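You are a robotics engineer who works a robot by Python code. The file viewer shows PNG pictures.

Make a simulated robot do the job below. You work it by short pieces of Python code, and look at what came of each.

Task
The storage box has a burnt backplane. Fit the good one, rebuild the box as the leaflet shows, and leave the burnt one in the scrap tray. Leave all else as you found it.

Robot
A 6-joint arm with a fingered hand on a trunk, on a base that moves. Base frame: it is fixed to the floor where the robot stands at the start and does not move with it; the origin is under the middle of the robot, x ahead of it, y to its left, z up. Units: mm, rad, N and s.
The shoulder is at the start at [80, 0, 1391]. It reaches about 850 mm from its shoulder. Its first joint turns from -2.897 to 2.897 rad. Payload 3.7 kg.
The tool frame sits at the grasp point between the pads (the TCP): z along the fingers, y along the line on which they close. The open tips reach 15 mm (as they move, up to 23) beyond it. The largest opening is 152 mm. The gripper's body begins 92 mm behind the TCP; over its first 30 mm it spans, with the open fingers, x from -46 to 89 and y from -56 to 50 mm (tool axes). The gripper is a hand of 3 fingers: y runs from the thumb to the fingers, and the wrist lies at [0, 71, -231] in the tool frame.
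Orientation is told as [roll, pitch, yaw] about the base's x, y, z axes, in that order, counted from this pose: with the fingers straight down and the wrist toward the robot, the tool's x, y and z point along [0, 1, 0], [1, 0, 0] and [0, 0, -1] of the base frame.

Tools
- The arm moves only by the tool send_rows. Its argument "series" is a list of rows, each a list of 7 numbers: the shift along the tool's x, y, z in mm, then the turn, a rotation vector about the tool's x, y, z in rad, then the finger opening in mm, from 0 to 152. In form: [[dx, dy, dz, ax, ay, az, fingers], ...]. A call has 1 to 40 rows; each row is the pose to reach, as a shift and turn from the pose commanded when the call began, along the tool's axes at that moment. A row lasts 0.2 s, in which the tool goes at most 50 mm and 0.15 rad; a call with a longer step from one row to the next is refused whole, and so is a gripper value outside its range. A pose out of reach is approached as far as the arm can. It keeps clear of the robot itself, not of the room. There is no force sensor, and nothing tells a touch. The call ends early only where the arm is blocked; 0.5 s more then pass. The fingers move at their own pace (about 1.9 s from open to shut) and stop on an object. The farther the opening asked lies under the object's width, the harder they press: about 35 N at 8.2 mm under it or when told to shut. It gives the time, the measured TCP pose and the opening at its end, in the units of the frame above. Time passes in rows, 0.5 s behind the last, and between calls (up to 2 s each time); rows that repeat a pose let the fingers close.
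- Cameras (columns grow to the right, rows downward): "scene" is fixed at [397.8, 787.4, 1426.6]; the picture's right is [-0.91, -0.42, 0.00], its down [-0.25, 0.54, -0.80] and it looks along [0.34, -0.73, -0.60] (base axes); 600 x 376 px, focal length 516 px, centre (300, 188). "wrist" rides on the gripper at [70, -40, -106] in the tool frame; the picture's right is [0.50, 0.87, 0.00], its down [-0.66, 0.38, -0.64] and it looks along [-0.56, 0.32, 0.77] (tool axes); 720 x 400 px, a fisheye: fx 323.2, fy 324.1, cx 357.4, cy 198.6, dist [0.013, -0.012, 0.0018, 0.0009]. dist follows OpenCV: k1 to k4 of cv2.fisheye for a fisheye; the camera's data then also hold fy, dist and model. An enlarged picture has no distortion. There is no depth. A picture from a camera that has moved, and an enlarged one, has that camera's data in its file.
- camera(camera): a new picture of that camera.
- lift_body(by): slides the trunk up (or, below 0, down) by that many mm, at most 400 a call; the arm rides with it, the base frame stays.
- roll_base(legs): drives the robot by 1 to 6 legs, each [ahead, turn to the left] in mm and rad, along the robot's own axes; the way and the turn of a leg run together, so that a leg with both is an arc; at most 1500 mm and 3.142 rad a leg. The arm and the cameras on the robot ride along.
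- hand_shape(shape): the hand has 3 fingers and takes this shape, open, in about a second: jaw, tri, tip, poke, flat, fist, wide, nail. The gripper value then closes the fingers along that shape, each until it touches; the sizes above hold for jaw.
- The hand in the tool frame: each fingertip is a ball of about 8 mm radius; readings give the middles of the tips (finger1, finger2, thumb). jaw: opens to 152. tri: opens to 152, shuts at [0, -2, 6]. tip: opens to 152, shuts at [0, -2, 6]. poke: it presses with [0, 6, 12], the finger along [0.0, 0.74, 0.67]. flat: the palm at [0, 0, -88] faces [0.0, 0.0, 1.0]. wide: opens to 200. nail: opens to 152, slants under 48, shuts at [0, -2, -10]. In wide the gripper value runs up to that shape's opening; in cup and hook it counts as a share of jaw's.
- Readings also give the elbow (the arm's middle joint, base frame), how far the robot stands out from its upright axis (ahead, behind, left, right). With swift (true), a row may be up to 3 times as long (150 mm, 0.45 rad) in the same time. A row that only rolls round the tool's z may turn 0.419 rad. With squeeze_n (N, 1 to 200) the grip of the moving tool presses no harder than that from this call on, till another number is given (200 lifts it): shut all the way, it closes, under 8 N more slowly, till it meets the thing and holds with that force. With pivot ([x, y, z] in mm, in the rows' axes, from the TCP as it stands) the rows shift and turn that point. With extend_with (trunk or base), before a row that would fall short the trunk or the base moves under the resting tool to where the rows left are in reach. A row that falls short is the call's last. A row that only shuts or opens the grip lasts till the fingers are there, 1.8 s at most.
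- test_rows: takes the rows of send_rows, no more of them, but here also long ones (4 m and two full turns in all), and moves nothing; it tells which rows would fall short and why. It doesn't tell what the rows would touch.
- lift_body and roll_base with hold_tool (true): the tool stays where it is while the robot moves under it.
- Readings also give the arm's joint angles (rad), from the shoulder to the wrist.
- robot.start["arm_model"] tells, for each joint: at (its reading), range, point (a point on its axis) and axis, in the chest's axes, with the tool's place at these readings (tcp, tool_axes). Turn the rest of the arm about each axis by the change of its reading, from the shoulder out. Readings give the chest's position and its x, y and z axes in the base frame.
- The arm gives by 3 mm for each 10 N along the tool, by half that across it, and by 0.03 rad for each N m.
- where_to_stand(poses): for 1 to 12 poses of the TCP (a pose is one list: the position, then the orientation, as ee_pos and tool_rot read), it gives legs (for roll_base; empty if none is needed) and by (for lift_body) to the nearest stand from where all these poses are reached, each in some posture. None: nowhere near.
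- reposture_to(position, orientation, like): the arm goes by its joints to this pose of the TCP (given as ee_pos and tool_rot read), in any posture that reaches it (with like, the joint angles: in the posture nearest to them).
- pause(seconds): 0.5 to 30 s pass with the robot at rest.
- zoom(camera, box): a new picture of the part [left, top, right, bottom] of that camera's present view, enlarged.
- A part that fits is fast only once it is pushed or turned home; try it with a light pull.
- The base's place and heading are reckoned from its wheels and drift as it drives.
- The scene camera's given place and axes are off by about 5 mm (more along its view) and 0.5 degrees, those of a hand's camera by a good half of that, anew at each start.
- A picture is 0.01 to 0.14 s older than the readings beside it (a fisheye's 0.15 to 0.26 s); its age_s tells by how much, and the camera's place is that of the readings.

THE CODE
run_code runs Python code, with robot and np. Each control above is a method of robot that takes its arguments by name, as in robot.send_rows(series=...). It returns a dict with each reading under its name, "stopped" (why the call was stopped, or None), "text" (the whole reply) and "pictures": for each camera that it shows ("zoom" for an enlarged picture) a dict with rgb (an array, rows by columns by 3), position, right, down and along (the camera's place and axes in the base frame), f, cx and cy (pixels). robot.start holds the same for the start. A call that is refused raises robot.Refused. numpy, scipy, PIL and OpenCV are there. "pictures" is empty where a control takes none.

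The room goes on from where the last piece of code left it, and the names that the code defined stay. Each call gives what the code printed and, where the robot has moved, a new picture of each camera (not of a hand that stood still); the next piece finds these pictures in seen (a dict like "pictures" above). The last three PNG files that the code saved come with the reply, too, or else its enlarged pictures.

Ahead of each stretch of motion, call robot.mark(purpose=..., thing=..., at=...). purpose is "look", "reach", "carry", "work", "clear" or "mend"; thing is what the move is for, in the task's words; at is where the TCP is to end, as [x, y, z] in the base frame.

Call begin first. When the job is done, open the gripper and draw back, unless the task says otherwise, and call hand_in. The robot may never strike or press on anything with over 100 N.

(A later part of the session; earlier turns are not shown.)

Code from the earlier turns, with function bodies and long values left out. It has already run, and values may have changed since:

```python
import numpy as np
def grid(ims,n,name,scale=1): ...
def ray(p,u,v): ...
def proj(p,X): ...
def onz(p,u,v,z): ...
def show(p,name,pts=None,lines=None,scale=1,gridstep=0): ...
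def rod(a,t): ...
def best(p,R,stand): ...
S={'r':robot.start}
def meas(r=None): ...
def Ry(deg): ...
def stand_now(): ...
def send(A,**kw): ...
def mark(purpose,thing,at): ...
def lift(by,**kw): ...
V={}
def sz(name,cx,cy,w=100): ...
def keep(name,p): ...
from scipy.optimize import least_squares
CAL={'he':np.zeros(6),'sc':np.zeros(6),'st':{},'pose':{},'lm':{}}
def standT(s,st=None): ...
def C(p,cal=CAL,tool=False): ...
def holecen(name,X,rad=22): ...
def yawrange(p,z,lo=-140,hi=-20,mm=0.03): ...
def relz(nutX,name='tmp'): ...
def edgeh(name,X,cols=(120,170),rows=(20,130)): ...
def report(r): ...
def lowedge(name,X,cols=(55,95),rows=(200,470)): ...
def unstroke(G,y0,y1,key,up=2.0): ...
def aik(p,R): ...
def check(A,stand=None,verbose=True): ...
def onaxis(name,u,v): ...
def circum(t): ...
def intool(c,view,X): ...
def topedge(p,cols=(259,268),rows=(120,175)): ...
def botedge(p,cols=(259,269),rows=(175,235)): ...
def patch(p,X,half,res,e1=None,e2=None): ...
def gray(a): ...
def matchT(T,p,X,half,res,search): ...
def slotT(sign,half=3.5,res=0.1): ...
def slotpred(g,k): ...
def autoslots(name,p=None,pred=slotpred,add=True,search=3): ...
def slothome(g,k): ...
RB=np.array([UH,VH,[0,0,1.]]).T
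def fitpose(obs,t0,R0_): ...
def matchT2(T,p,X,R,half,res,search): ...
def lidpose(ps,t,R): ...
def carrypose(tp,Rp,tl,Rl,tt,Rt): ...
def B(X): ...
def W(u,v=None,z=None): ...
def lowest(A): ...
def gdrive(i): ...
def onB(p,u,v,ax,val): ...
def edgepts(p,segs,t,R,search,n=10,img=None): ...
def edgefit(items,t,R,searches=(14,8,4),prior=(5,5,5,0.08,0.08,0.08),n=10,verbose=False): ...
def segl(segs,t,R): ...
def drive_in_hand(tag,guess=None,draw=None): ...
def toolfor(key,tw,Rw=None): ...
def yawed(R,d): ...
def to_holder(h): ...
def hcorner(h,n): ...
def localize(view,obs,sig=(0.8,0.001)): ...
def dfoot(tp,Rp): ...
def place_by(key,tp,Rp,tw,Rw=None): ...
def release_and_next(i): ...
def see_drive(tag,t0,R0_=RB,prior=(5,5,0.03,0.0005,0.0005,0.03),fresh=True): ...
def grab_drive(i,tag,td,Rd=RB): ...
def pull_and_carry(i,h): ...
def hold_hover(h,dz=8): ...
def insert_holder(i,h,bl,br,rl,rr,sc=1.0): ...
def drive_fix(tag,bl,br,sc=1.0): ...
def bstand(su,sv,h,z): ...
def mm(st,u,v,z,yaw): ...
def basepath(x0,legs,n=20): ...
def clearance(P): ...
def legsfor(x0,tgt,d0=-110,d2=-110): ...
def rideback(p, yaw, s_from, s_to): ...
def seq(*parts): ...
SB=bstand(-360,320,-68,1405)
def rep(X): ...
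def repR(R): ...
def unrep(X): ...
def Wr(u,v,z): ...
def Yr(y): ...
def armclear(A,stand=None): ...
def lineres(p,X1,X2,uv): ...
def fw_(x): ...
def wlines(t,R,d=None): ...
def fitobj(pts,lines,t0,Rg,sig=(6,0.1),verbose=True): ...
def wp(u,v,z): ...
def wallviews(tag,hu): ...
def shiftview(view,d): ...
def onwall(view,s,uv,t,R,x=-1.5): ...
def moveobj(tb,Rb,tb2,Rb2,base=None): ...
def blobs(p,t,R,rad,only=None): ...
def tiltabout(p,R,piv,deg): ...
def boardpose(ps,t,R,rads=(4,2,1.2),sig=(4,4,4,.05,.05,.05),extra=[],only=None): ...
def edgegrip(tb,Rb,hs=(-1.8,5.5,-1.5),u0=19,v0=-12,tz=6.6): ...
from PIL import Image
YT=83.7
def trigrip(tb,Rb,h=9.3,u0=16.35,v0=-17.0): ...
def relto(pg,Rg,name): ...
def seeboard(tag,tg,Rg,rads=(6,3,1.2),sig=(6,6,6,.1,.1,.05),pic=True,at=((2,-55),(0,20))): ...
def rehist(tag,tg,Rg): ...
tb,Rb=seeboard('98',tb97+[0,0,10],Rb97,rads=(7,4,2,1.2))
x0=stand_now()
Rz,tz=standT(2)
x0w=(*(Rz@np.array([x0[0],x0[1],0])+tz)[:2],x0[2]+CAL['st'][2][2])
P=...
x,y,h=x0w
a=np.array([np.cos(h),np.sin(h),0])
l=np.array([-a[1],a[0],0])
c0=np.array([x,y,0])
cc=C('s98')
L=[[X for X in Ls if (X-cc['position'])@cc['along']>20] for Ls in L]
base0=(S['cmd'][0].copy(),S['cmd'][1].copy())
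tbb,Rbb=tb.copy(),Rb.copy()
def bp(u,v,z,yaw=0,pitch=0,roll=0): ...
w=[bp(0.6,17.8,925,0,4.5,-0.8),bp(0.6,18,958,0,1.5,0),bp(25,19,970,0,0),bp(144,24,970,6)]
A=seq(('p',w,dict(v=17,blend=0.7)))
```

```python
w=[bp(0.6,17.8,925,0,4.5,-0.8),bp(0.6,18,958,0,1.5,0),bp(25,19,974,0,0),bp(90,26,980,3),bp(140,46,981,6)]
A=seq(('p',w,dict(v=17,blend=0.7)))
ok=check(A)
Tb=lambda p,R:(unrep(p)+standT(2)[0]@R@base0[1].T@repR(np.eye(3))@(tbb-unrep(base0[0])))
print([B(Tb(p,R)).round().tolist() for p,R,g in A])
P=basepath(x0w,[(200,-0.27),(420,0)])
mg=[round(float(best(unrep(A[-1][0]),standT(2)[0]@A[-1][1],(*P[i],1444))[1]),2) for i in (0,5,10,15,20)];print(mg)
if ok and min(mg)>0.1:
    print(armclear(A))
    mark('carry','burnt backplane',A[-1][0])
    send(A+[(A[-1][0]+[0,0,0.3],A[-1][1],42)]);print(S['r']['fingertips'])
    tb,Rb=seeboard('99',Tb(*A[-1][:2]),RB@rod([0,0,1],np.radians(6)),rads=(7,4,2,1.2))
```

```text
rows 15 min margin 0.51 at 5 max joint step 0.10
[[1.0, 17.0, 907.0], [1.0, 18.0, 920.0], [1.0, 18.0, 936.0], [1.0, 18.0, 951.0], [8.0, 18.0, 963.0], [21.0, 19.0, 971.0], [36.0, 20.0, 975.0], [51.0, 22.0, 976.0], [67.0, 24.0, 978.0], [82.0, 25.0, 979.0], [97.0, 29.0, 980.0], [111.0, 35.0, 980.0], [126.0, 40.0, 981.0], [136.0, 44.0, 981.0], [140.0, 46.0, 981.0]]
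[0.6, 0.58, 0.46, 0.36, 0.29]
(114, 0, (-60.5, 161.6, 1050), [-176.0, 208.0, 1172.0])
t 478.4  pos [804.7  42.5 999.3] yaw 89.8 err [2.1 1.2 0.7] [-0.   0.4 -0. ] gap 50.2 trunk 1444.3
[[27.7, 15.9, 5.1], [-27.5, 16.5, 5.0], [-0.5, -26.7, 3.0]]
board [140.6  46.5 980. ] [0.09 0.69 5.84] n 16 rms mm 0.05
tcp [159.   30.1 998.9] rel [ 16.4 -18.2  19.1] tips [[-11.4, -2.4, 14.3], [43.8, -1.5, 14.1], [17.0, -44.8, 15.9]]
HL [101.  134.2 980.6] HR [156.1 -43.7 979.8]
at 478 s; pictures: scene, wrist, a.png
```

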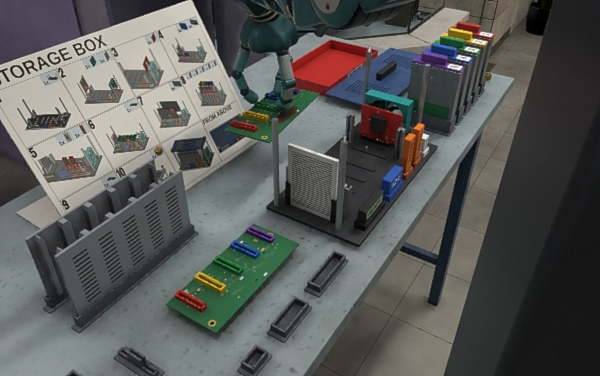

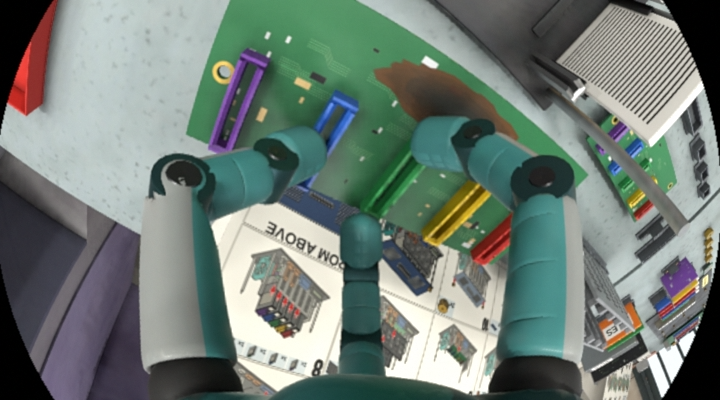

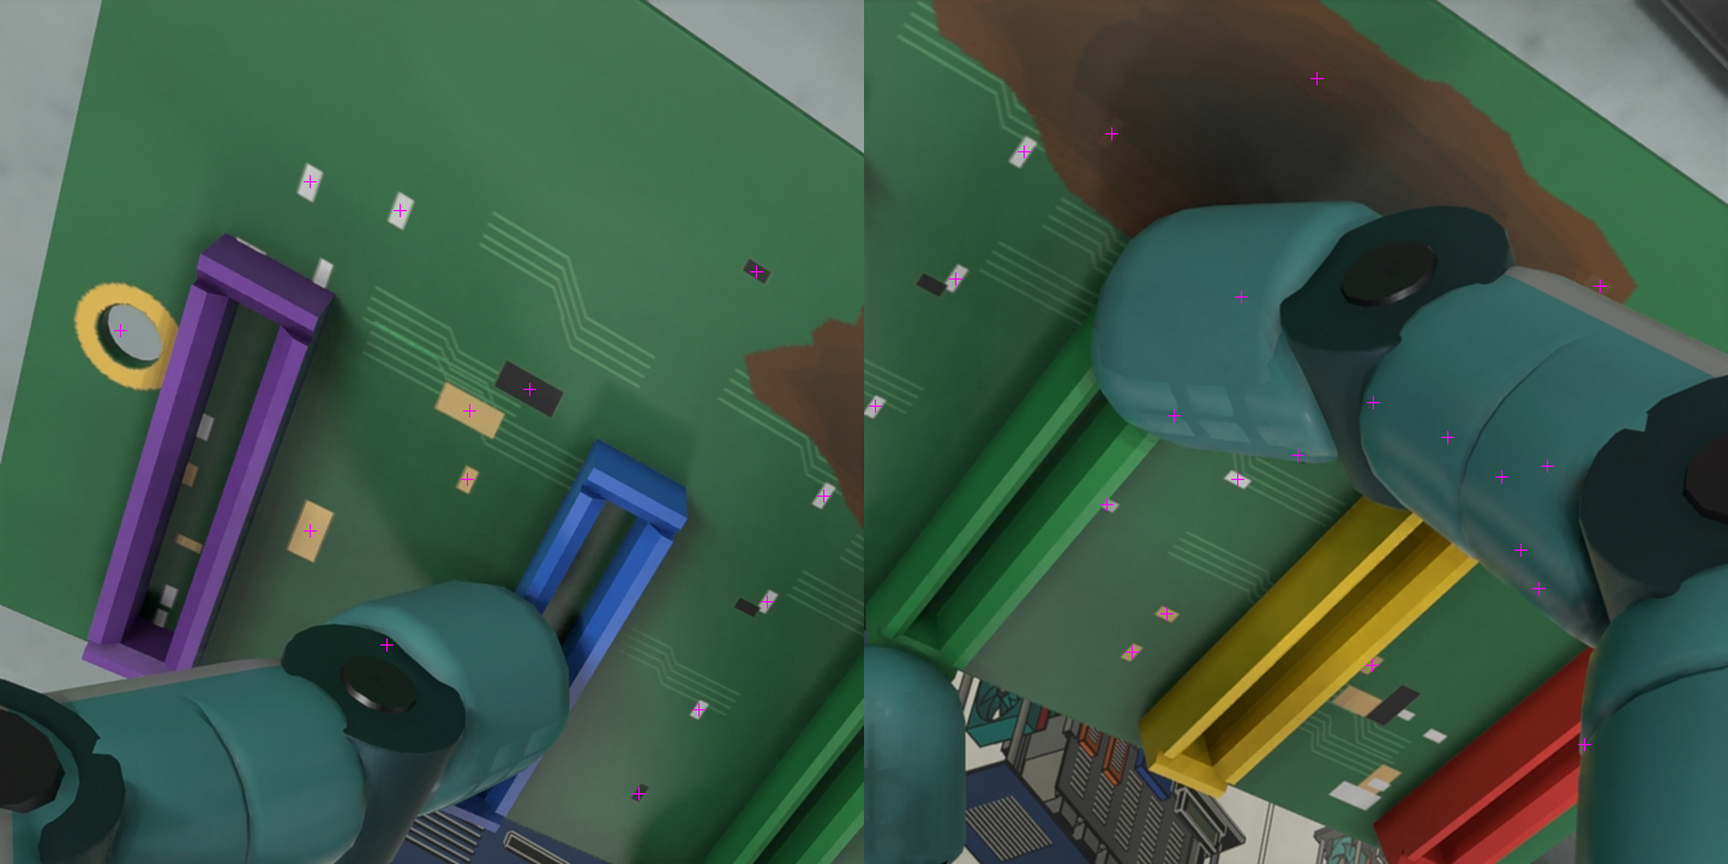

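```python
cs=C(keep('s99',robot.camera(camera='scene')['pictures']['scene']))
ims=[]
for n,X in [('R',W(5.4,-73,882)),('L',W(-30.2,109.8,882))]:
    x,y=proj(cs,X);sz('s99'+n,x,y,60);ims.append(show(C('s99'+n),None,[X+[0,0,4]]))
ims.append(sz('s99l7',172,108,70)['rgb']);ims.append(sz('s99l6',128,135,70)['rgb'])
grid(ims,2,'a.png',1.3)
```

```text
at 478 s; pictures: a.png
```

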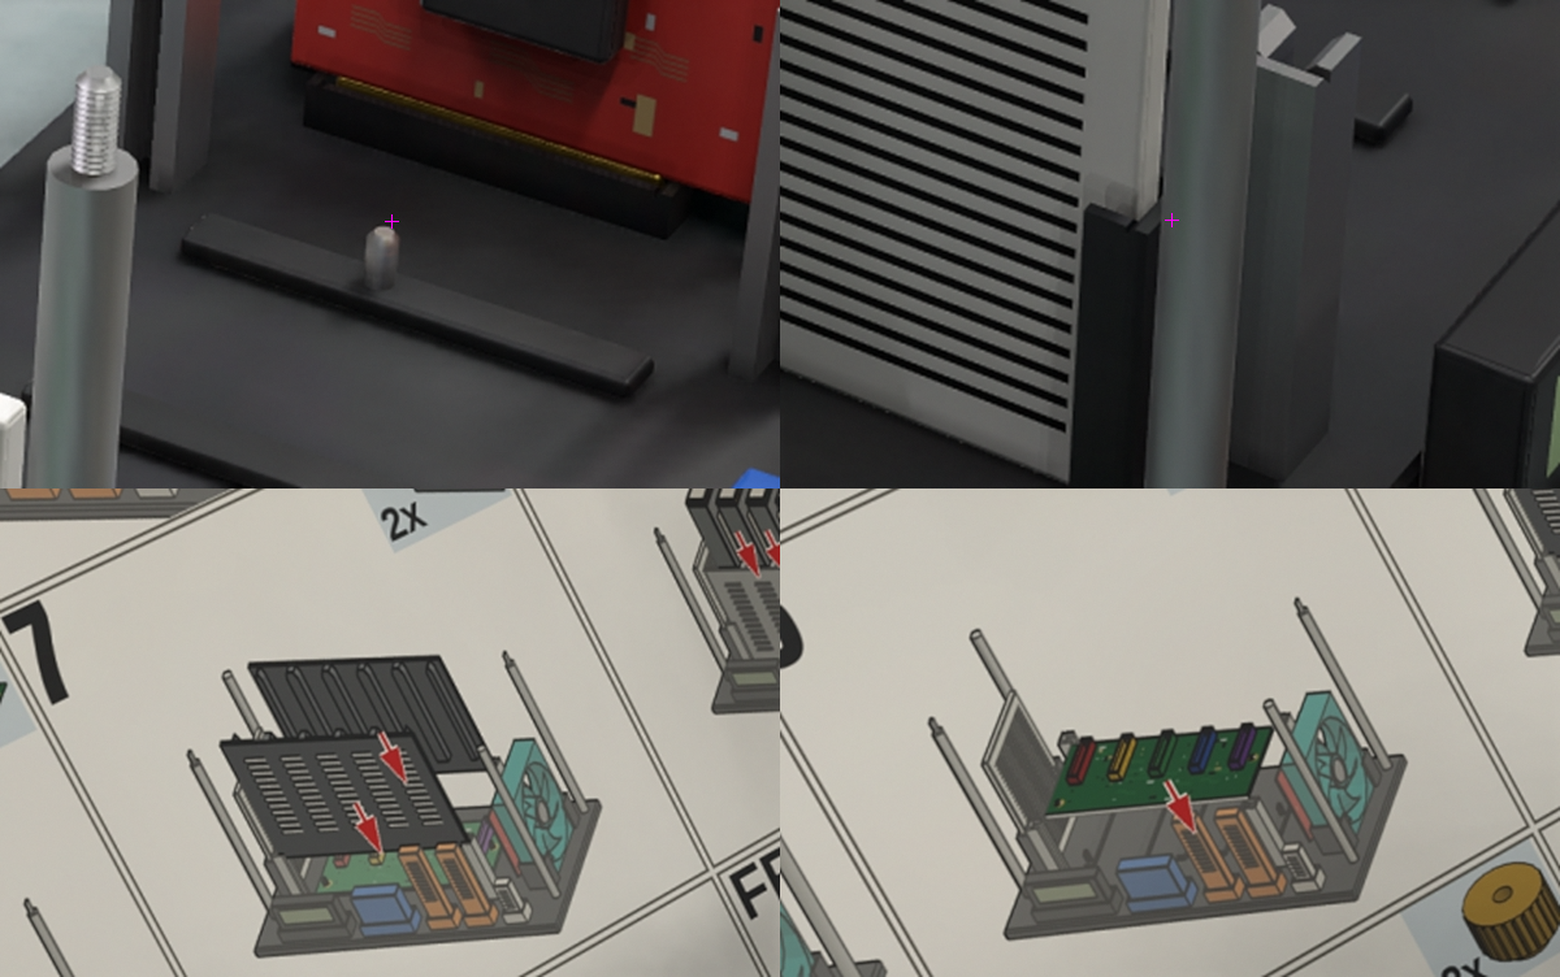

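```python
mark('carry','burnt backplane',Wr(200,-388,999))
r=robot.roll_base(legs=[[200,-0.27]],hold_tool=True)
S['r']=r;print(r['text'])
S['cmd']=meas()
x1=stand_now();print(B(unrep([x1[0],x1[1],0])),np.degrees(x1[2])+6.3)
tb,Rb=seeboard('100',tb,Rb,rads=(7,4,2,1.2),pic=False)
```

```text
t: 483.2
ee_pos: [803.8, 45.8, 999.3]
tool_rot: [0.016, -0.006, 1.565]
finger_gap: 50.2
shape: jaw
fingertips: [[27.7, 15.9, 5.1], [-27.5, 16.5, 5.0], [-0.5, -26.7, 3.0]]
joint angles: [-1.433, 0.616, 0.0, 1.253, -0.693, -1.721, -1.881]
elbow: [548.8, 152.6, 1185.3]
trunk travel left (down, up): [-805.0, 35.0]
robot x, y, heading: [325.3, 267.9, -1.584]
stands out: [289.0, 268.0, 547.0, 304.0]
chest position: [328.6, 267.7, 1444.7]
chest axes: [[-0.0107, -0.9999, 0.0002], [0.9999, -0.0107, -0.0002], [0.0002, 0.0002, 1.0]]
[-338.63  201.75    0.  ] -84.31310275139495
board [139.9  49.5 979.8] [-0.23  0.58  5.71] n 16 rms mm 0.05
tcp [158.1  33.1 998.9] rel [ 16.3 -18.2  19.2] tips [[-11.5, -2.4, 14.4], [43.7, -1.5, 14.2], [17.0, -44.9, 15.9]]
HL [100.4 137.2 979.8] HR [155.2 -40.8 980.1]
at 483 s; pictures: scene, wrist, 778_zoom.png, 779_zoom.png
```

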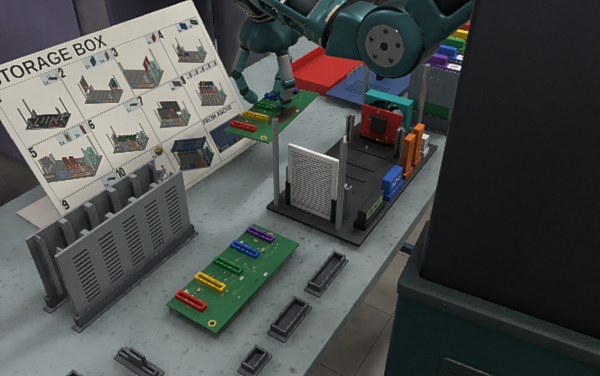

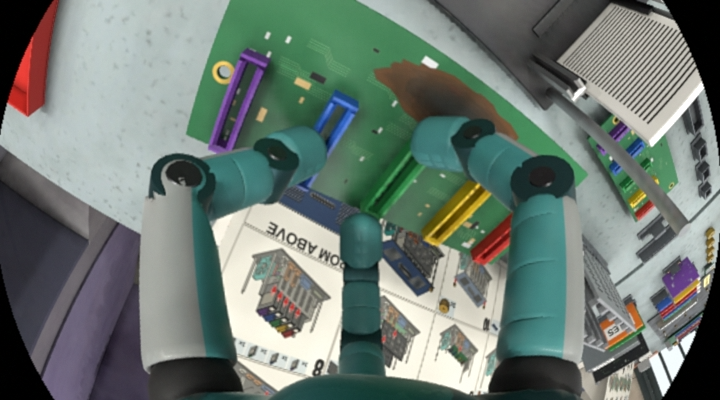

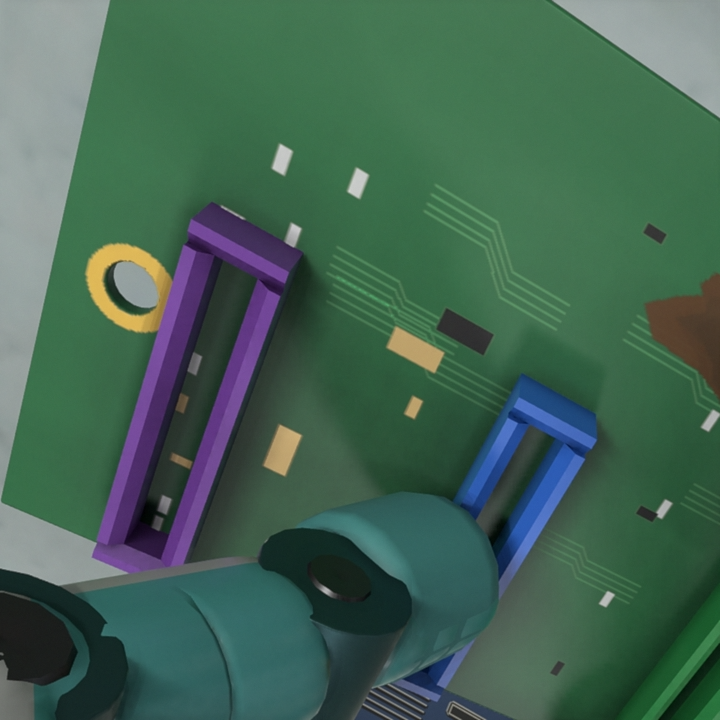

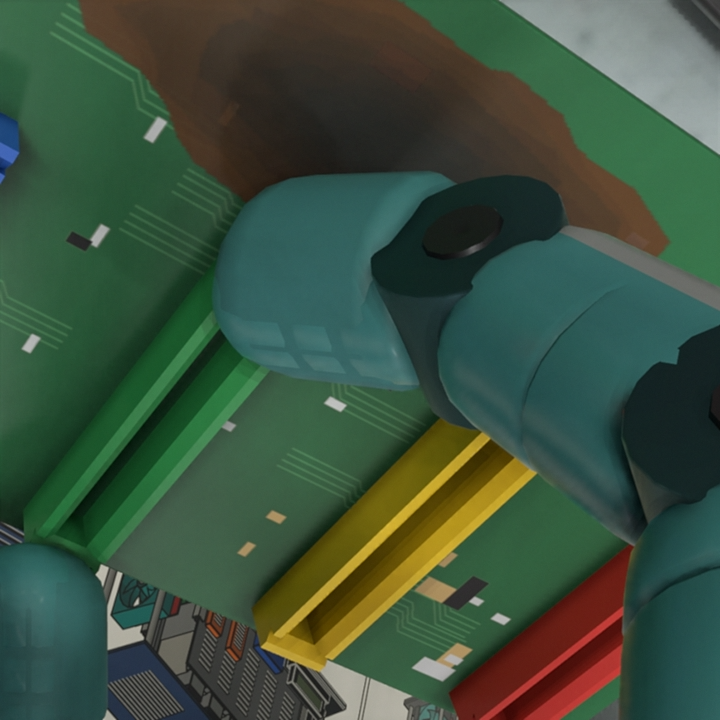

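```python
z=sz('s100c',420,280,200);cs=C('s100c')
Image.fromarray(np.clip(z['rgb']*2.0,0,255).astype(np.uint8)).resize((1200,752)).save('a.png')
c0=unrep([x1[0],x1[1],0]);h=x1[2];a=np.array([np.cos(h),np.sin(h),0]);l=np.array([-a[1],a[0],0])
cf=C(keep('s100',robot.camera(camera='scene')['pictures']['scene']))
def ond(p,uv,d):
    o,dd=ray(p,*uv);s=(-d-(o-c0)@a)/(dd@a);X=o+s*dd;return round((X-c0)@l),round(X[2])
for d in (268,250,230,200,150,130): print(d,ond(cf,(398,290),d),ond(cf,(420,277),d),ond(cf,(470,0),d),ond(cf,(415,245),d),ond(cf,(383,375),d))
```

```text
268 (97, 1146) (84, 1166) (87, 1350) (91, 1192) (97, 1043)
250 (100, 1127) (86, 1148) (90, 1345) (94, 1176) (100, 1017)
230 (104, 1105) (89, 1128) (93, 1339) (97, 1158) (104, 987)
200 (110, 1073) (93, 1098) (97, 1331) (102, 1131) (110, 943)
150 (119, 1019) (100, 1048) (105, 1317) (111, 1086) (120, 869)
130 (123, 998) (103, 1028) (108, 1311) (114, 1069) (123, 840)
at 483 s; pictures: a.png
```

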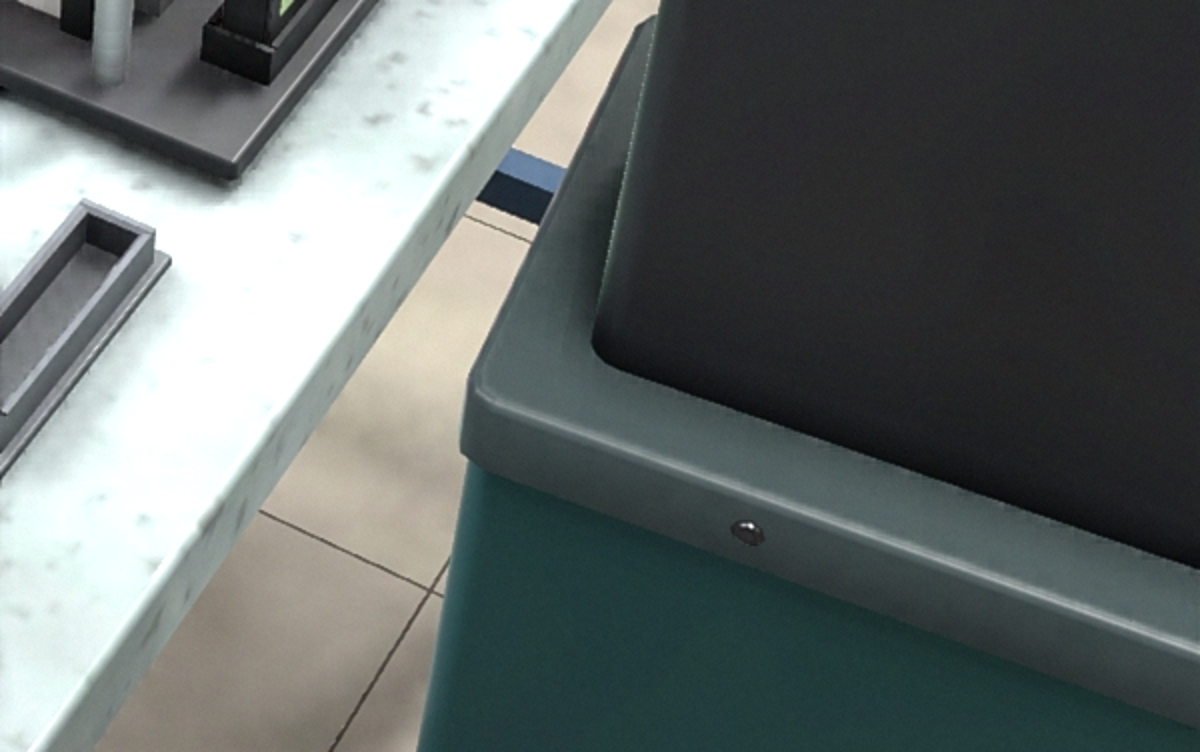

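```python
p_before=meas()
r=robot.roll_base(legs=[[425,0]])
S['r']=r;print(r['text'])
S['cmd']=meas();S['stand']=3;CAL['st'][3]=CAL['st'][2].copy()
x2=stand_now();print(B(unrep([x2[0],x2[1],0])),np.degrees(x2[2])+6.3)
tb,Rb=seeboard('101',tb+(meas()[0]-p_before[0]),Rb,rads=(7,4,2,1.2),pic=False)
Image.fromarray(V['w101']['rgb']).resize((1440,800)).save('a.png')
cs=C(keep('s101',robot.camera(camera='scene')['pictures']['scene']))
x,y=proj(cs,W(240,-393,900));sz('s101t',x,y,140);Image.fromarray(V['s101t']['rgb']).resize((1200,752)).save('b.png')
```

```text
t: 486.4
ee_pos: [803.2, -372.1, 998.5]
tool_rot: [0.017, -0.006, 1.569]
finger_gap: 50.2
shape: jaw
fingertips: [[27.7, 15.9, 5.1], [-27.5, 16.5, 5.0], [-0.5, -26.7, 3.0]]
joint angles: [-1.431, 0.616, 0.0, 1.253, -0.693, -1.721, -1.883]
elbow: [547.7, -266.7, 1183.7]
trunk travel left (down, up): [-805.0, 35.0]
robot x, y, heading: [327.5, -151.0, -1.577]
stands out: [290.0, 268.0, 547.0, 304.0]
chest position: [325.9, -151.4, 1444.7]
chest axes: [[-0.0081, -1.0, 0.0004], [1.0, -0.0081, -0.0002], [0.0002, 0.0004, 1.0]]
[-295.51 -215.13    0.  ] -84.16408566468006
board [ 184.9 -365.5  979.5] [-0.25  0.35  5.92] n 16 rms mm 0.03
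tcp [ 203.2 -381.9  998.8] rel [ 16.4 -18.2  19.3] tips [[-11.5, -2.4, 14.6], [43.7, -1.5, 14.2], [17.0, -44.9, 16.0]]
HL [ 145.2 -277.9  979.3] HR [ 200.6 -455.7  979.8]
at 486 s; pictures: scene, wrist, a.png, b.png
```

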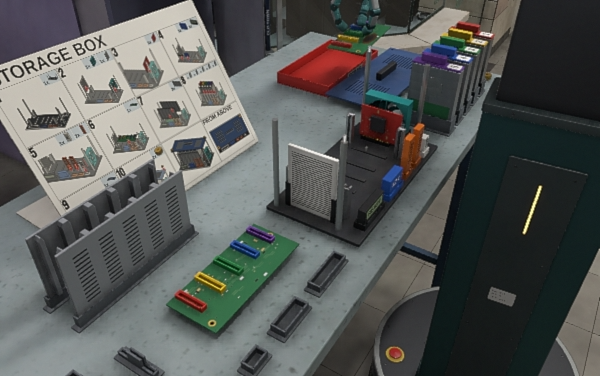

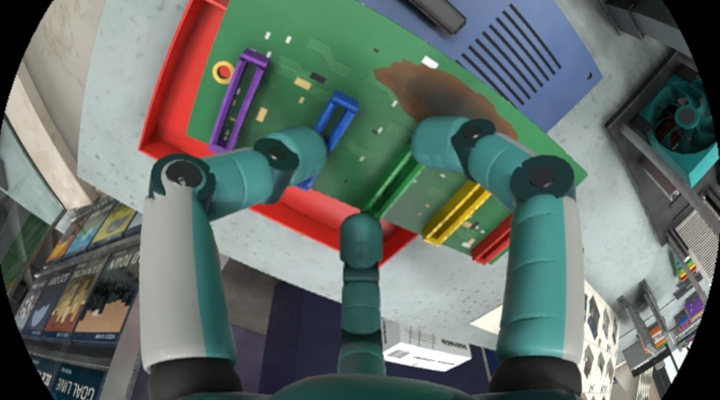

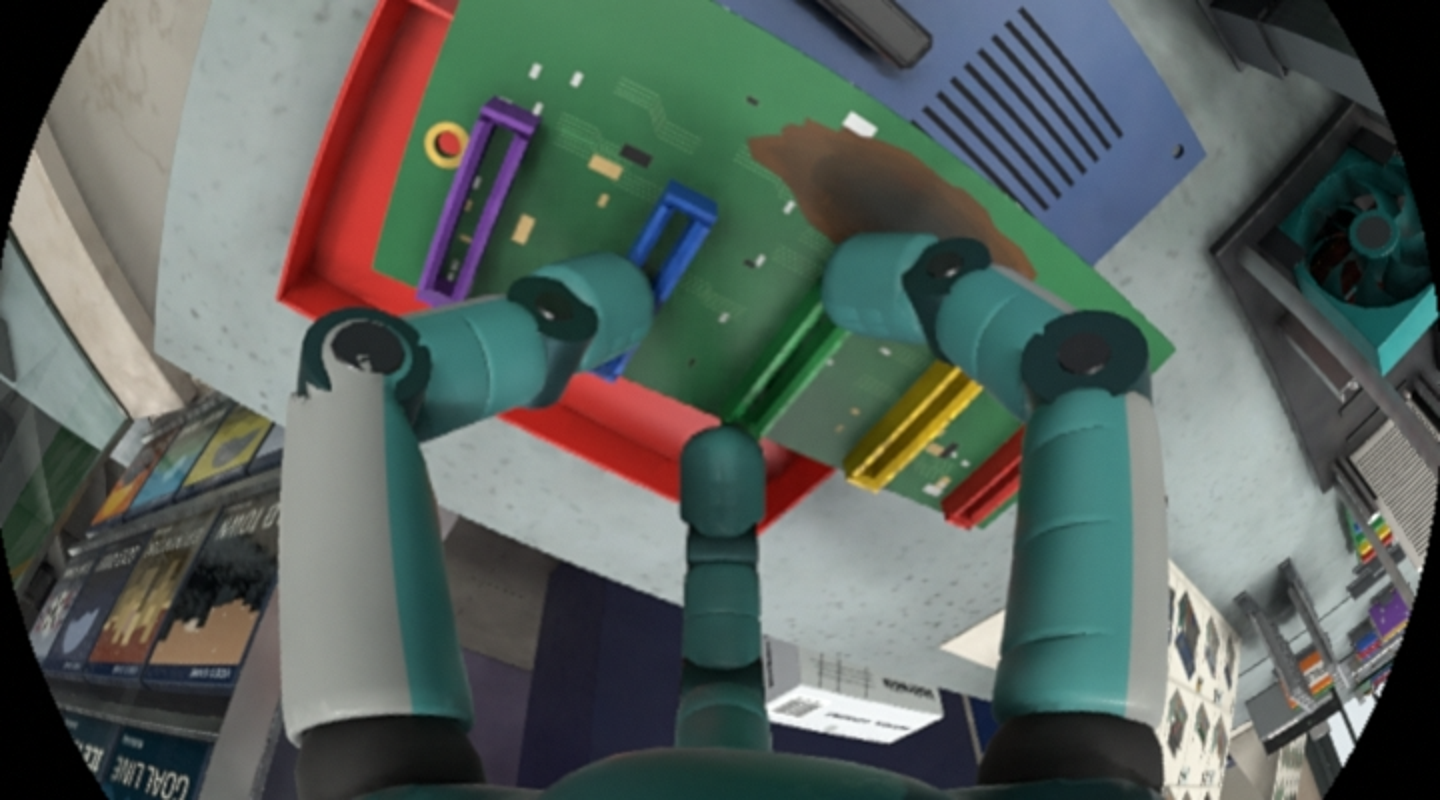

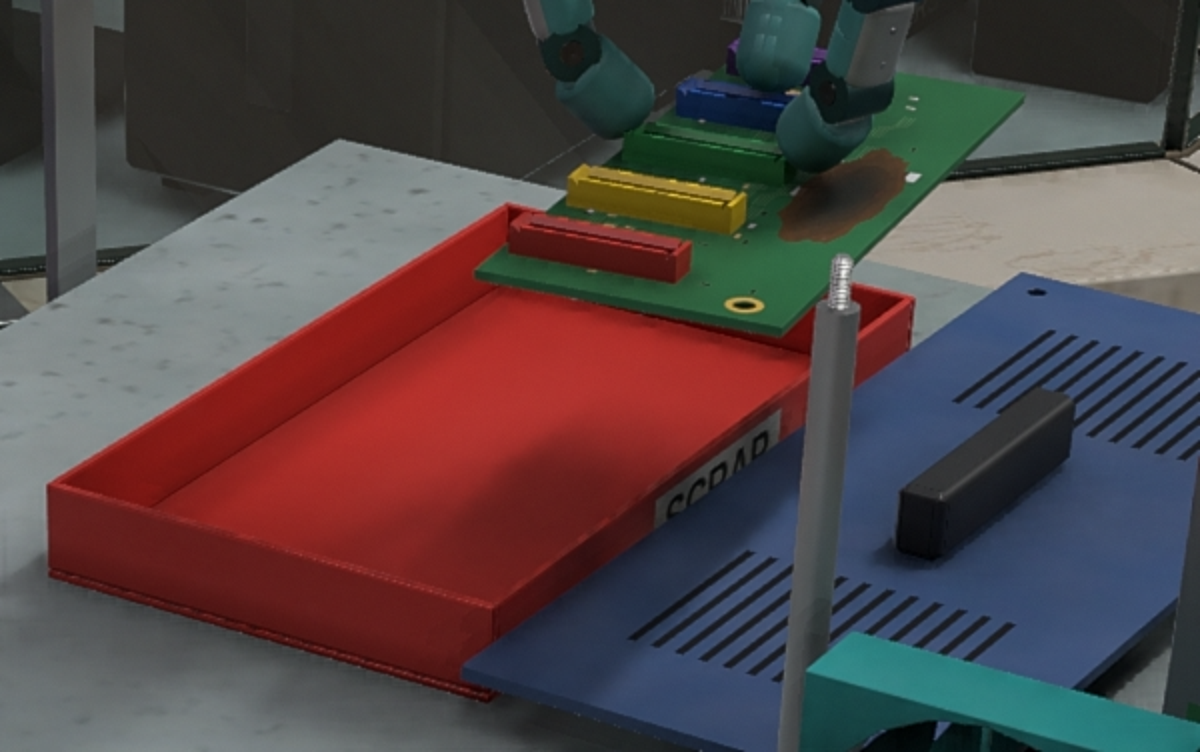

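```python
c=C('w101')
print('wrist corners',[B(onz(c,x/2,y/2,889)).round(1) for x,y in [(277,299),(758,535)]], 'lid corner',B(onz(c,1205/2,154/2,879.7)).round(1),'hole',B(onz(c,1178/2,151/2,879.7)).round(1))
cs=C('s101t');k=V['s101t']['rgb'].shape[1]/1200
print('scene corners',[B(onz(cs,x*k,y*k,889)).round(1) for x,y in [(508,204),(48,484),(493,608),(914,298)]],'lid corner',B(onz(cs,465*k,666*k,879.7)).round(1))
base0=(S['cmd'][0].copy(),S['cmd'][1].copy());tbb,Rbb=tb.copy(),Rb.copy()
for u in (258,264,270):
  for yaw in (3,6):
    for pitch in (0,-1.5):
        p,R=bp(u,-385,867,yaw,pitch)
        print(u,yaw,pitch,[(z,round(float(best(p,R,x2[:3]+(z,))[1]),2)) for z in (1300,1320,1335,1350)])
```

```text
wrist corners [array([ 351., -517.,  889.]), array([ 346.3, -248.5,  889. ])] lid corner [  55.4 -228.1  879.7] hole [  66.3 -240.5  879.7]
scene corners [array([ 347.4, -526.5,  889. ]), array([ 347.9, -258.2,  889. ]), array([ 198.7, -257.8,  889. ]), array([ 199.1, -526.6,  889. ])] lid corner [ 196.4 -239.2  879.7]
258 3 0 [(1300, 0.45), (1320, 0.52), (1335, 0.43), (1350, -9.0)]
258 3 -1.5 [(1300, 0.43), (1320, 0.5), (1335, 0.55), (1350, 0.44)]
258 6 0 [(1300, 0.47), (1320, 0.53), (1335, 0.49), (1350, 0.3)]
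258 6 -1.5 [(1300, 0.45), (1320, 0.52), (1335, 0.57), (1350, 0.5)]
264 3 0 [(1300, 0.49), (1320, 0.41), (1335, -9.0), (1350, -9.0)]
264 3 -1.5 [(1300, 0.46), (1320, 0.54), (1335, 0.44), (1350, -9.0)]
264 6 0 [(1300, 0.5), (1320, 0.48), (1335, 0.3), (1350, -9.0)]
264 6 -1.5 [(1300, 0.48), (1320, 0.55), (1335, 0.51), (1350, 0.33)]
270 3 0 [(1300, 0.44), (1320, -9.0), (1335, -9.0), (1350, -9.0)]
270 3 -1.5 [(1300, 0.5), (1320, 0.43), (1335, -9.0), (1350, -9.0)]
270 6 0 [(1300, 0.5), (1320, 0.27), (1335, -9.0), (1350, -9.0)]
270 6 -1.5 [(1300, 0.52), (1320, 0.5), (1335, 0.33), (1350, -9.0)]
at 486 s; pictures: none, as the robot has not moved
```

```python
dd=RB@np.array([-3,-8.5,0]);CAL['st'][3]=CAL['st'][3]+np.array([dd[0],dd[1],0])
tbb=tbb+dd
p1,R1=bp(262,-393,985,4,-1.5)
A=seq(('p',[(p1,R1)],dict(v=20)))
if check(A):
    print(armclear(A,x2[:3]+(1444,)),armclear([(p1-[0,0,115],R1,42)],x2[:3]+(1329,)))
    mark('carry','burnt backplane',p1-[0,0,118])
    send(A)
    dz=S['r']['ee_pos'][2]-19.3-873
    print(dz)
    lift(-dz)
    tb,Rb=seeboard('102',W(262,-393,873),RB@rod([0,0,1],np.radians(4))@rod([0,1,0],np.radians(-1.5)),rads=(7,4,2,1.2),pic=False)
    sz('s102t',*proj(C('s101'),W(262,-393,880)),110);Image.fromarray(V['s102t']['rgb']).resize((1200,752)).save('b.png')
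```

```text
rows 7 min margin 0.30 at 0 max joint step 0.15
(181, 0, (-50, -260, 1019), [-53.0, -306.0, 1192.0]) (166, 0, (-50, -370, 1019), [16.0, -317.0, 1167.0])
t 488.2  pos [ 877.4 -398.6 1005.2] yaw 88.1 err [-2.   1.7  0.8] [ 0.2 -0.1  0.1] gap 50.2 trunk 1444.7
112.90000000000009
t 490.1  pos [ 877.4 -400.   893.1] yaw 88.2 err [-2.   0.3  1.6] [ 0.1 -0.3  0.2] gap 50.2 trunk 1332.4
board [ 260.3 -393.4  873.3] [ 0.2  -1.48  4.15] n 16 rms mm 0.03
tcp [ 277.3 -410.5  892.9] rel [ 16.3 -18.2  19.3] tips [[-11.5, -2.3, 14.5], [43.7, -1.5, 14.3], [16.9, -44.8, 16.0]]
HL [ 223.3 -304.6  872.7] HR [ 273.1 -484.   873.2]
at 490 s; pictures: scene, wrist, b.png
```

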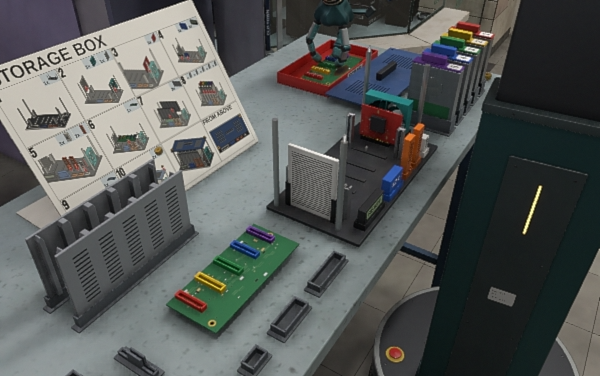

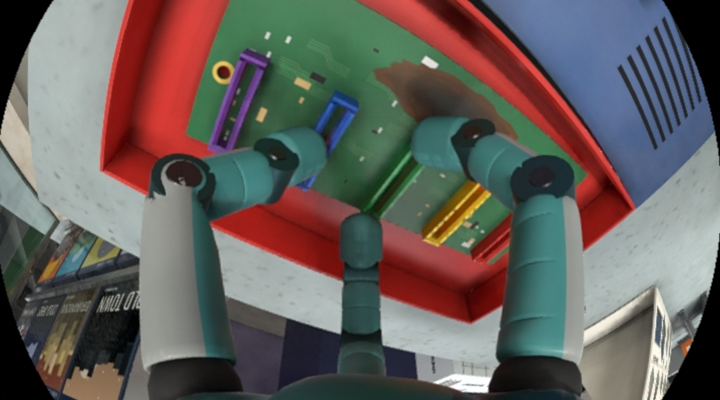

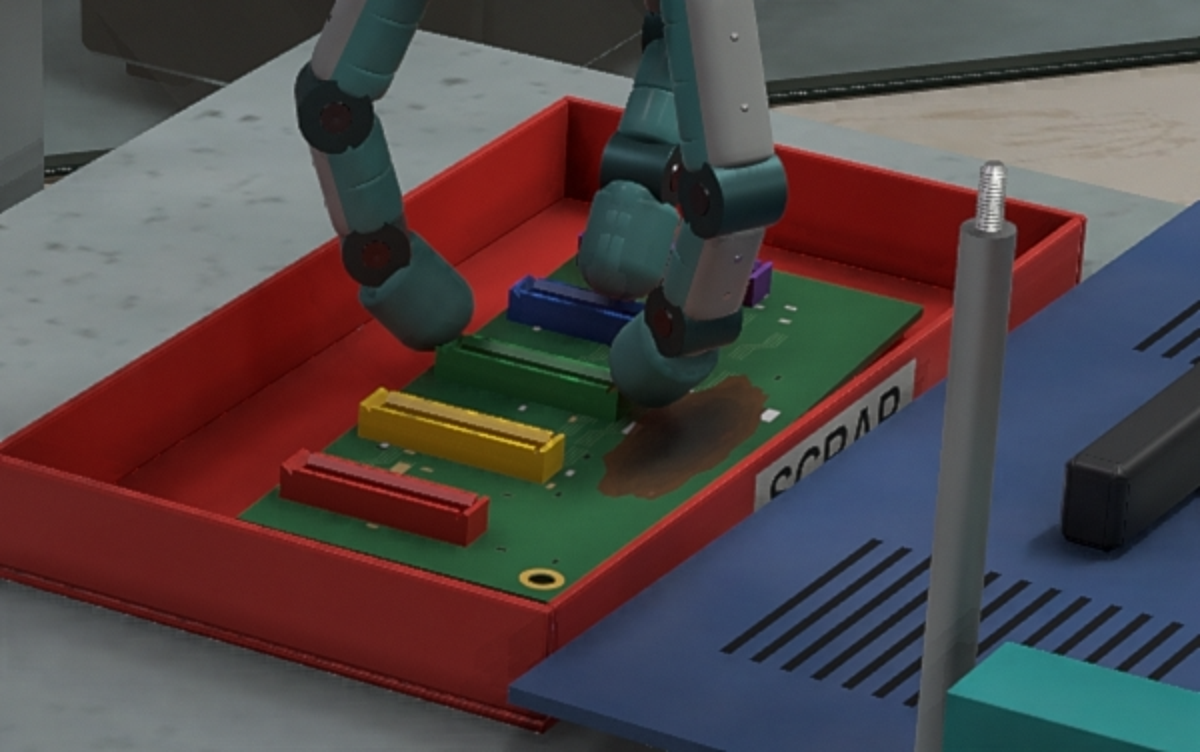

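```python
pc,Rc=S['cmd']
A=[(pc+[0,0,z],Rc,42) for z in (-2.5,-5,-6.8,-7.3)]
send(A)
mark('clear','burnt backplane',pc+[0,0,125])
pc,Rc=S['cmd']
send([(pc,Rc,52),(pc+[0,0,1],Rc,64),(pc+[0,0,6],Rc,72),(pc+[0,0,14],Rc,72),(pc+[0,0,19.7],Rc,72),(pc+[0,0,20],Rc,72)])
tbs,Rbs=seeboard('103',W(260,-393.4,865.5),RB@rod([0,0,1],np.radians(4)),rads=(7,4,2,1.2),pic=False)
sz('s103t',*proj(C('s101'),W(262,-393,880)),110);Image.fromarray(V['s103t']['rgb']).resize((1200,752)).save('b.png')
print(SB)
def marg(st,pts): return [round(float(mm(st,*q)),2) for q in pts]
PTS=[(31,311,894,83.7),(31,311,960,83.7),(31,311,1070,83.7),(16,160,1070,83.7),(16,0,1070,83.7),(16,0,896,83.7),(146,419,970,113.7),(146,419,1075,113.7),(203,399,974,113.7),(203,399,1075,113.7),(-46,39,1075,113.7),(-46,39,978,113.7),(57,19,982,113.7),(125,19,1075,113.7)]
for su,sv,h in [(-357,318,-69),(-380,318,-69),(-380,350,-69),(-357,350,-69),(-357,380,-69)]:
    for z in (1400,1444,1475): print(su,sv,h,z,marg(bstand(su,sv,h,z),PTS))
```

```text
t 491.2  pos [ 877.6 -400.2  887.1] yaw 88.1 err [-1.8  0.1  2.9] [ 0.2 -0.   0.1] gap 49.8 trunk 1332.5
t 492.6  pos [ 876.9 -399.4  905.5] yaw 88.2 err [-2.5  0.9  1.3] [ 0.2 -0.1  0.2] gap 71.7 trunk 1332.4
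board [ 259.7 -392.5  868.9] [-0.13  0.33  4.39] n 20 rms mm 0.05
tcp [ 276.6 -410.   904.9] rel [ 15.3 -18.8  36. ] tips [[-23.6, 3.4, 29.1], [53.3, 3.2, 30.9], [16.2, -63.1, 29.2]]
HL [ 222.3 -303.8  868.9] HR [ 272.9 -483.1  869. ]
(np.float64(296.94099990720065), np.float64(466.3871974525521), np.float64(-1.2967796342317868), 1405)
-357 318 -69 1400 [0.11, -0.05, -0.28, -0.1, 0.17, 0.64, 0.31, 0.08, 0.49, 0.25, 0.08, 0.16, 0.29, 0.31]
-357 318 -69 1444 [0.23, 0.05, -0.2, 0.0, 0.28, 0.78, 0.43, 0.17, 0.62, 0.34, 0.12, 0.2, 0.34, 0.36]
-357 318 -69 1475 [0.33, 0.14, -0.13, 0.08, 0.36, 0.89, 0.52, 0.24, -9.0, 0.42, 0.14, 0.23, 0.37, 0.39]
-380 318 -69 1400 [0.15, -0.02, -0.25, -0.07, 0.2, 0.66, 0.37, 0.14, 0.54, 0.34, 0.11, 0.2, 0.33, 0.36]
-380 318 -69 1444 [0.27, 0.09, -0.17, 0.03, 0.31, 0.81, 0.5, 0.23, -9.0, 0.44, 0.15, 0.24, 0.38, 0.4]
-380 318 -69 1475 [0.37, 0.17, -0.1, 0.1, 0.38, 0.78, 0.6, 0.3, -9.0, 0.52, 0.18, 0.27, 0.42, 0.43]
-380 350 -69 1400 [0.19, 0.02, -0.21, -0.02, 0.27, 0.74, 0.38, 0.15, 0.6, 0.34, 0.08, 0.15, 0.29, 0.33]
-380 350 -69 1444 [0.31, 0.13, -0.13, 0.08, 0.37, 0.81, 0.51, 0.24, -9.0, 0.44, 0.11, 0.19, 0.34, 0.37]
-380 350 -69 1475 [0.41, 0.22, -0.06, 0.15, 0.45, 0.57, 0.61, 0.31, -9.0, 0.52, 0.13, 0.21, 0.38, 0.41]
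-357 350 -69 1400 [0.16, -0.01, -0.24, -0.05, 0.23, 0.71, 0.32, 0.09, 0.49, 0.25, 0.05, 0.11, 0.25, 0.29]
-357 350 -69 1444 [0.28, 0.1, -0.16, 0.05, 0.34, 0.86, 0.44, 0.18, 0.63, 0.35, 0.08, 0.14, 0.29, 0.33]
-357 350 -69 1475 [0.37, 0.18, -0.09, 0.13, 0.42, 0.78, 0.53, 0.25, 0.5, 0.42, 0.1, 0.17, 0.33, 0.36]
-357 380 -69 1400 [0.21, 0.04, -0.2, -0.0, 0.3, 0.78, 0.34, 0.1, 0.51, 0.27, 0.02, 0.07, 0.22, 0.27]
-357 380 -69 1444 [0.33, 0.15, -0.12, 0.1, 0.41, 0.81, 0.46, 0.2, 0.64, 0.36, 0.04, 0.1, 0.26, 0.3]
-357 380 -69 1475 [0.42, 0.23, -0.05, 0.18, 0.49, 0.57, 0.55, 0.27, 0.59, 0.44, 0.06, 0.12, 0.29, 0.33]
at 493 s; pictures: scene, wrist, b.png
```

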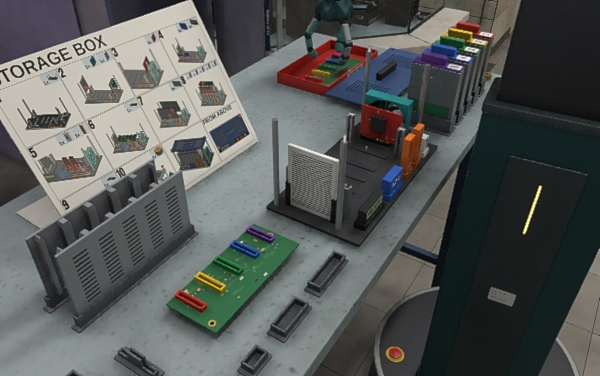

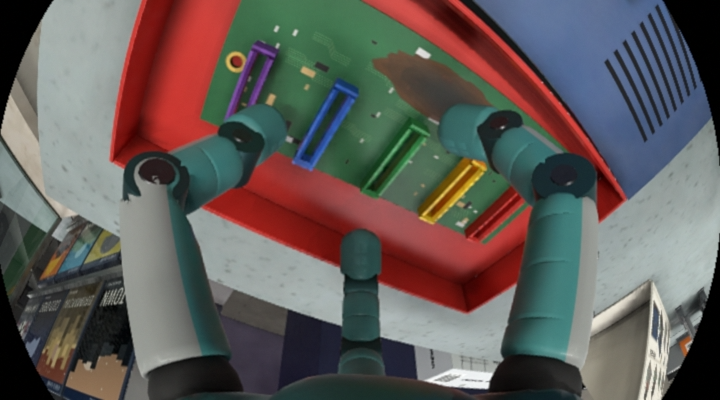

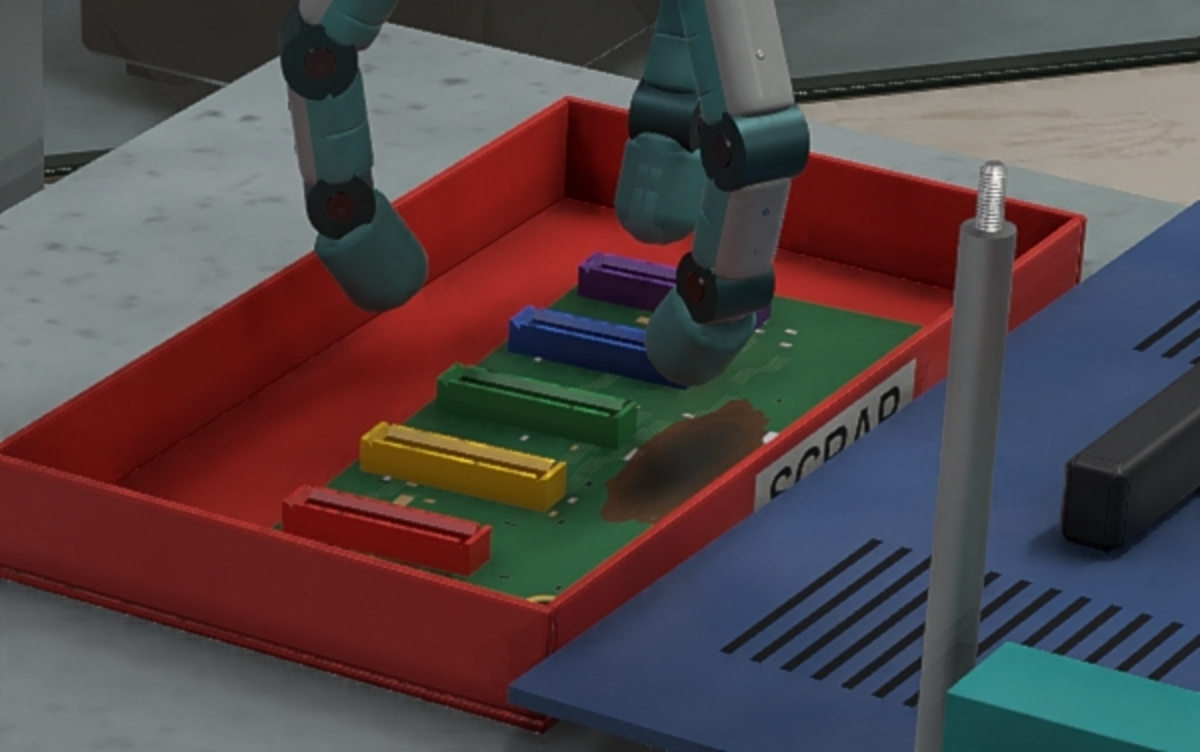

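```python
def standref():
    x=stand_now();Rz,tz=standT(S['stand']);return (*(Rz@np.array([x[0],x[1],0])+tz)[:2],x[2]+CAL['st'][S['stand']][2],x[3])
x3=standref();tg=bstand(-357,340,-69,1475)
f=lambda a:(basepath(x3[:3],[(a[0],0),(a[1],a[2])])[-1]-np.array(tg[:3]))*[1,1,300]
a=least_squares(f,[-450,-180,0.26],x_scale=[1,1,.01]).x;LEGS=[[float(a[0]),0.],[float(a[1]),float(a[2])]];print(LEGS)
P=basepath(x3[:3],LEGS);print(clearance(P))
pe=W(120,345,1078);ye=103
q,y0=rideback(pe,ye,x3[:3]+(1475,),tg);print(B(q),y0,best(q,Ry(y0),x3[:3]+(1475,))[1])
print([B(rideback(pe,ye,(*P[i],1475),tg)[0]).round().tolist() for i in range(0,41,5)])
def tp(u,v,z,yaw=0,pitch=0,roll=0):
    Rb_=RB@rod([0,0,1],np.radians(yaw))@rod([0,1,0],np.radians(pitch))@rod([1,0,0],np.radians(roll))
    return W(u,v,z)+Rb_@np.array([16.4,-18.2,19.2]),Rb_@RB.T@Ry(YT)
for yaw,pitch in [(0,0),(0,6),(10,0),(10,5)]:
    print(yaw,pitch,[round(float(best(*tp(u,v,z,yaw,pitch),tg)[1]),2) for u,v,z in [(14,329,880),(14,329,950),(14,310,1000),(14,280,1045),(10,230,1058),(5,150,1058),(0,60,1058),(0,18,1020),(0,18,880)]])
```

```text
[[-475.008223998867, 0.0], [-170.94742255613343, 0.26498898775082136]]
(-209, 327)
[ 171.77 -423.37 1078.  ] 87.81724938443404 0.1486640644479198
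[[172.0, -423.0, 1078.0], [160.0, -305.0, 1078.0], [148.0, -187.0, 1078.0], [136.0, -69.0, 1078.0], [124.0, 49.0, 1078.0], [130.0, 123.0, 1078.0], [132.0, 197.0, 1078.0], [128.0, 271.0, 1078.0], [120.0, 345.0, 1078.0]]
0 0 [0.34, 0.14, 0.04, -0.02, 0.02, 0.15, 0.3, 0.49, 0.85]
0 6 [0.31, 0.11, 0.01, -0.05, -0.01, 0.12, 0.28, 0.46, 0.61]
10 0 [0.44, 0.24, 0.14, 0.06, 0.1, 0.22, 0.36, 0.55, 0.82]
10 5 [0.41, 0.2, 0.1, 0.03, 0.07, 0.19, 0.35, 0.53, 0.78]
at 493 s; pictures: none, as the robot has not moved
```

```python
tg=bstand(-362,338,-64,1475)
a=least_squares(f,[-450,-180,0.26],x_scale=[1,1,.01]).x;LEGS=[[float(a[0]),0.],[float(a[1]),float(a[2])]];print(LEGS)
P=basepath(x3[:3],LEGS);print(clearance(P))
pe=W(130,385,1085);ye=106
q,y0=rideback(pe,ye,x3[:3]+(1475,),tg);m=best(q,Ry(y0),x3[:3]+(1475,))[1];print(B(q),y0,m)
path=[B(rideback(pe,ye,(*P[i],1475),tg)[0]).round().tolist() for i in range(0,41,5)];print(path)
print([round(float(best(*tp(u,v,z,yaw,pitch),tg)[1]),2) for u,v,z,yaw,pitch in [(14,329,880,0,0),(14,329,950,5,0),(14,310,1000,10,0),(14,280,1045,14,0),(10,230,1058,12,0),(5,150,1058,5,0),(0,60,1058,0,0),(0,18,1020,0,0),(0,18,880,0,0)]])
print(marg(tg[:3]+(1440,),PTS[6:]))
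if m>0.08 and clearance(P)[1]>=337 and min(p[0] for p in path)>105:
    mark('reach','good backplane',rep(pe))
    lift(1475-stand_now()[3])
    A=seq(('p',[(rep(q),Yr(y0))],dict(v=35)))
    if check(A):
        send(A)
        r=robot.roll_base(legs=LEGS);S['r']=r;print(r['text'])
        S['cmd']=meas();S['stand']=4;CAL['st'][4]=CAL['st'][2].copy()
        keep('w104',robot.camera(camera='wrist')['pictures']['wrist']);Image.fromarray(V['w104']['rgb']).resize((1440,800)).save('a.png')
```

```text
[[-447.3869287704611, 0.0], [-197.02034793537135, 0.35225545035053674]]
(-209, 339)
[ 188.12 -428.9  1085.  ] 85.81724938443405 0.15443542855105918
[[188.0, -429.0, 1085.0], [177.0, -318.0, 1085.0], [165.0, -206.0, 1085.0], [154.0, -95.0, 1085.0], [143.0, 16.0, 1085.0], [152.0, 108.0, 1085.0], [153.0, 201.0, 1085.0], [145.0, 294.0, 1085.0], [130.0, 385.0, 1085.0]]
[0.35, 0.2, 0.14, 0.1, 0.12, 0.19, 0.3, 0.49, 0.83]
[0.44, 0.18, 0.64, 0.35, 0.1, 0.17, 0.31, 0.34]
t 494.8  pos [ 878.4 -399.4 1045.5] yaw 88.2 err [-1.   0.9 -1.3] [ 0.1 -0.1  0.2] gap 71.7 trunk 1473.5
rows 4 min margin 0.15 at 3 max joint step 0.29
t 496.1  pos [ 783. -407. 1084.] yaw 85.9 err [-4.2  1.6 -1. ] [ 0.1 -0.2  0. ] gap 71.7 trunk 1473.5
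t: 500.2
ee_pos: [811.4, 408.8, 1082.8]
tool_rot: [-0.001, -0.005, 1.862]
finger_gap: 71.7
shape: jaw
fingertips: [[39.0, 22.1, 6.3], [-37.9, 21.8, 6.4], [-0.7, -44.4, 6.1]]
joint angles: [-1.354, 0.628, 0.0, 1.452, -0.724, -1.862, -2.018]
elbow: [544.2, 445.4, 1218.5]
trunk travel left (down, up): [-834.0, 6.0]
robot x, y, heading: [293.5, 492.1, -1.215]
stands out: [337.0, 268.0, 533.0, 304.0]
chest position: [293.0, 484.6, 1473.4]
chest axes: [[0.3462, -0.9382, -0.0042], [0.9382, 0.3462, 0.0004], [0.001, -0.0041, 1.0]]
at 500 s; pictures: scene, wrist, a.png
```

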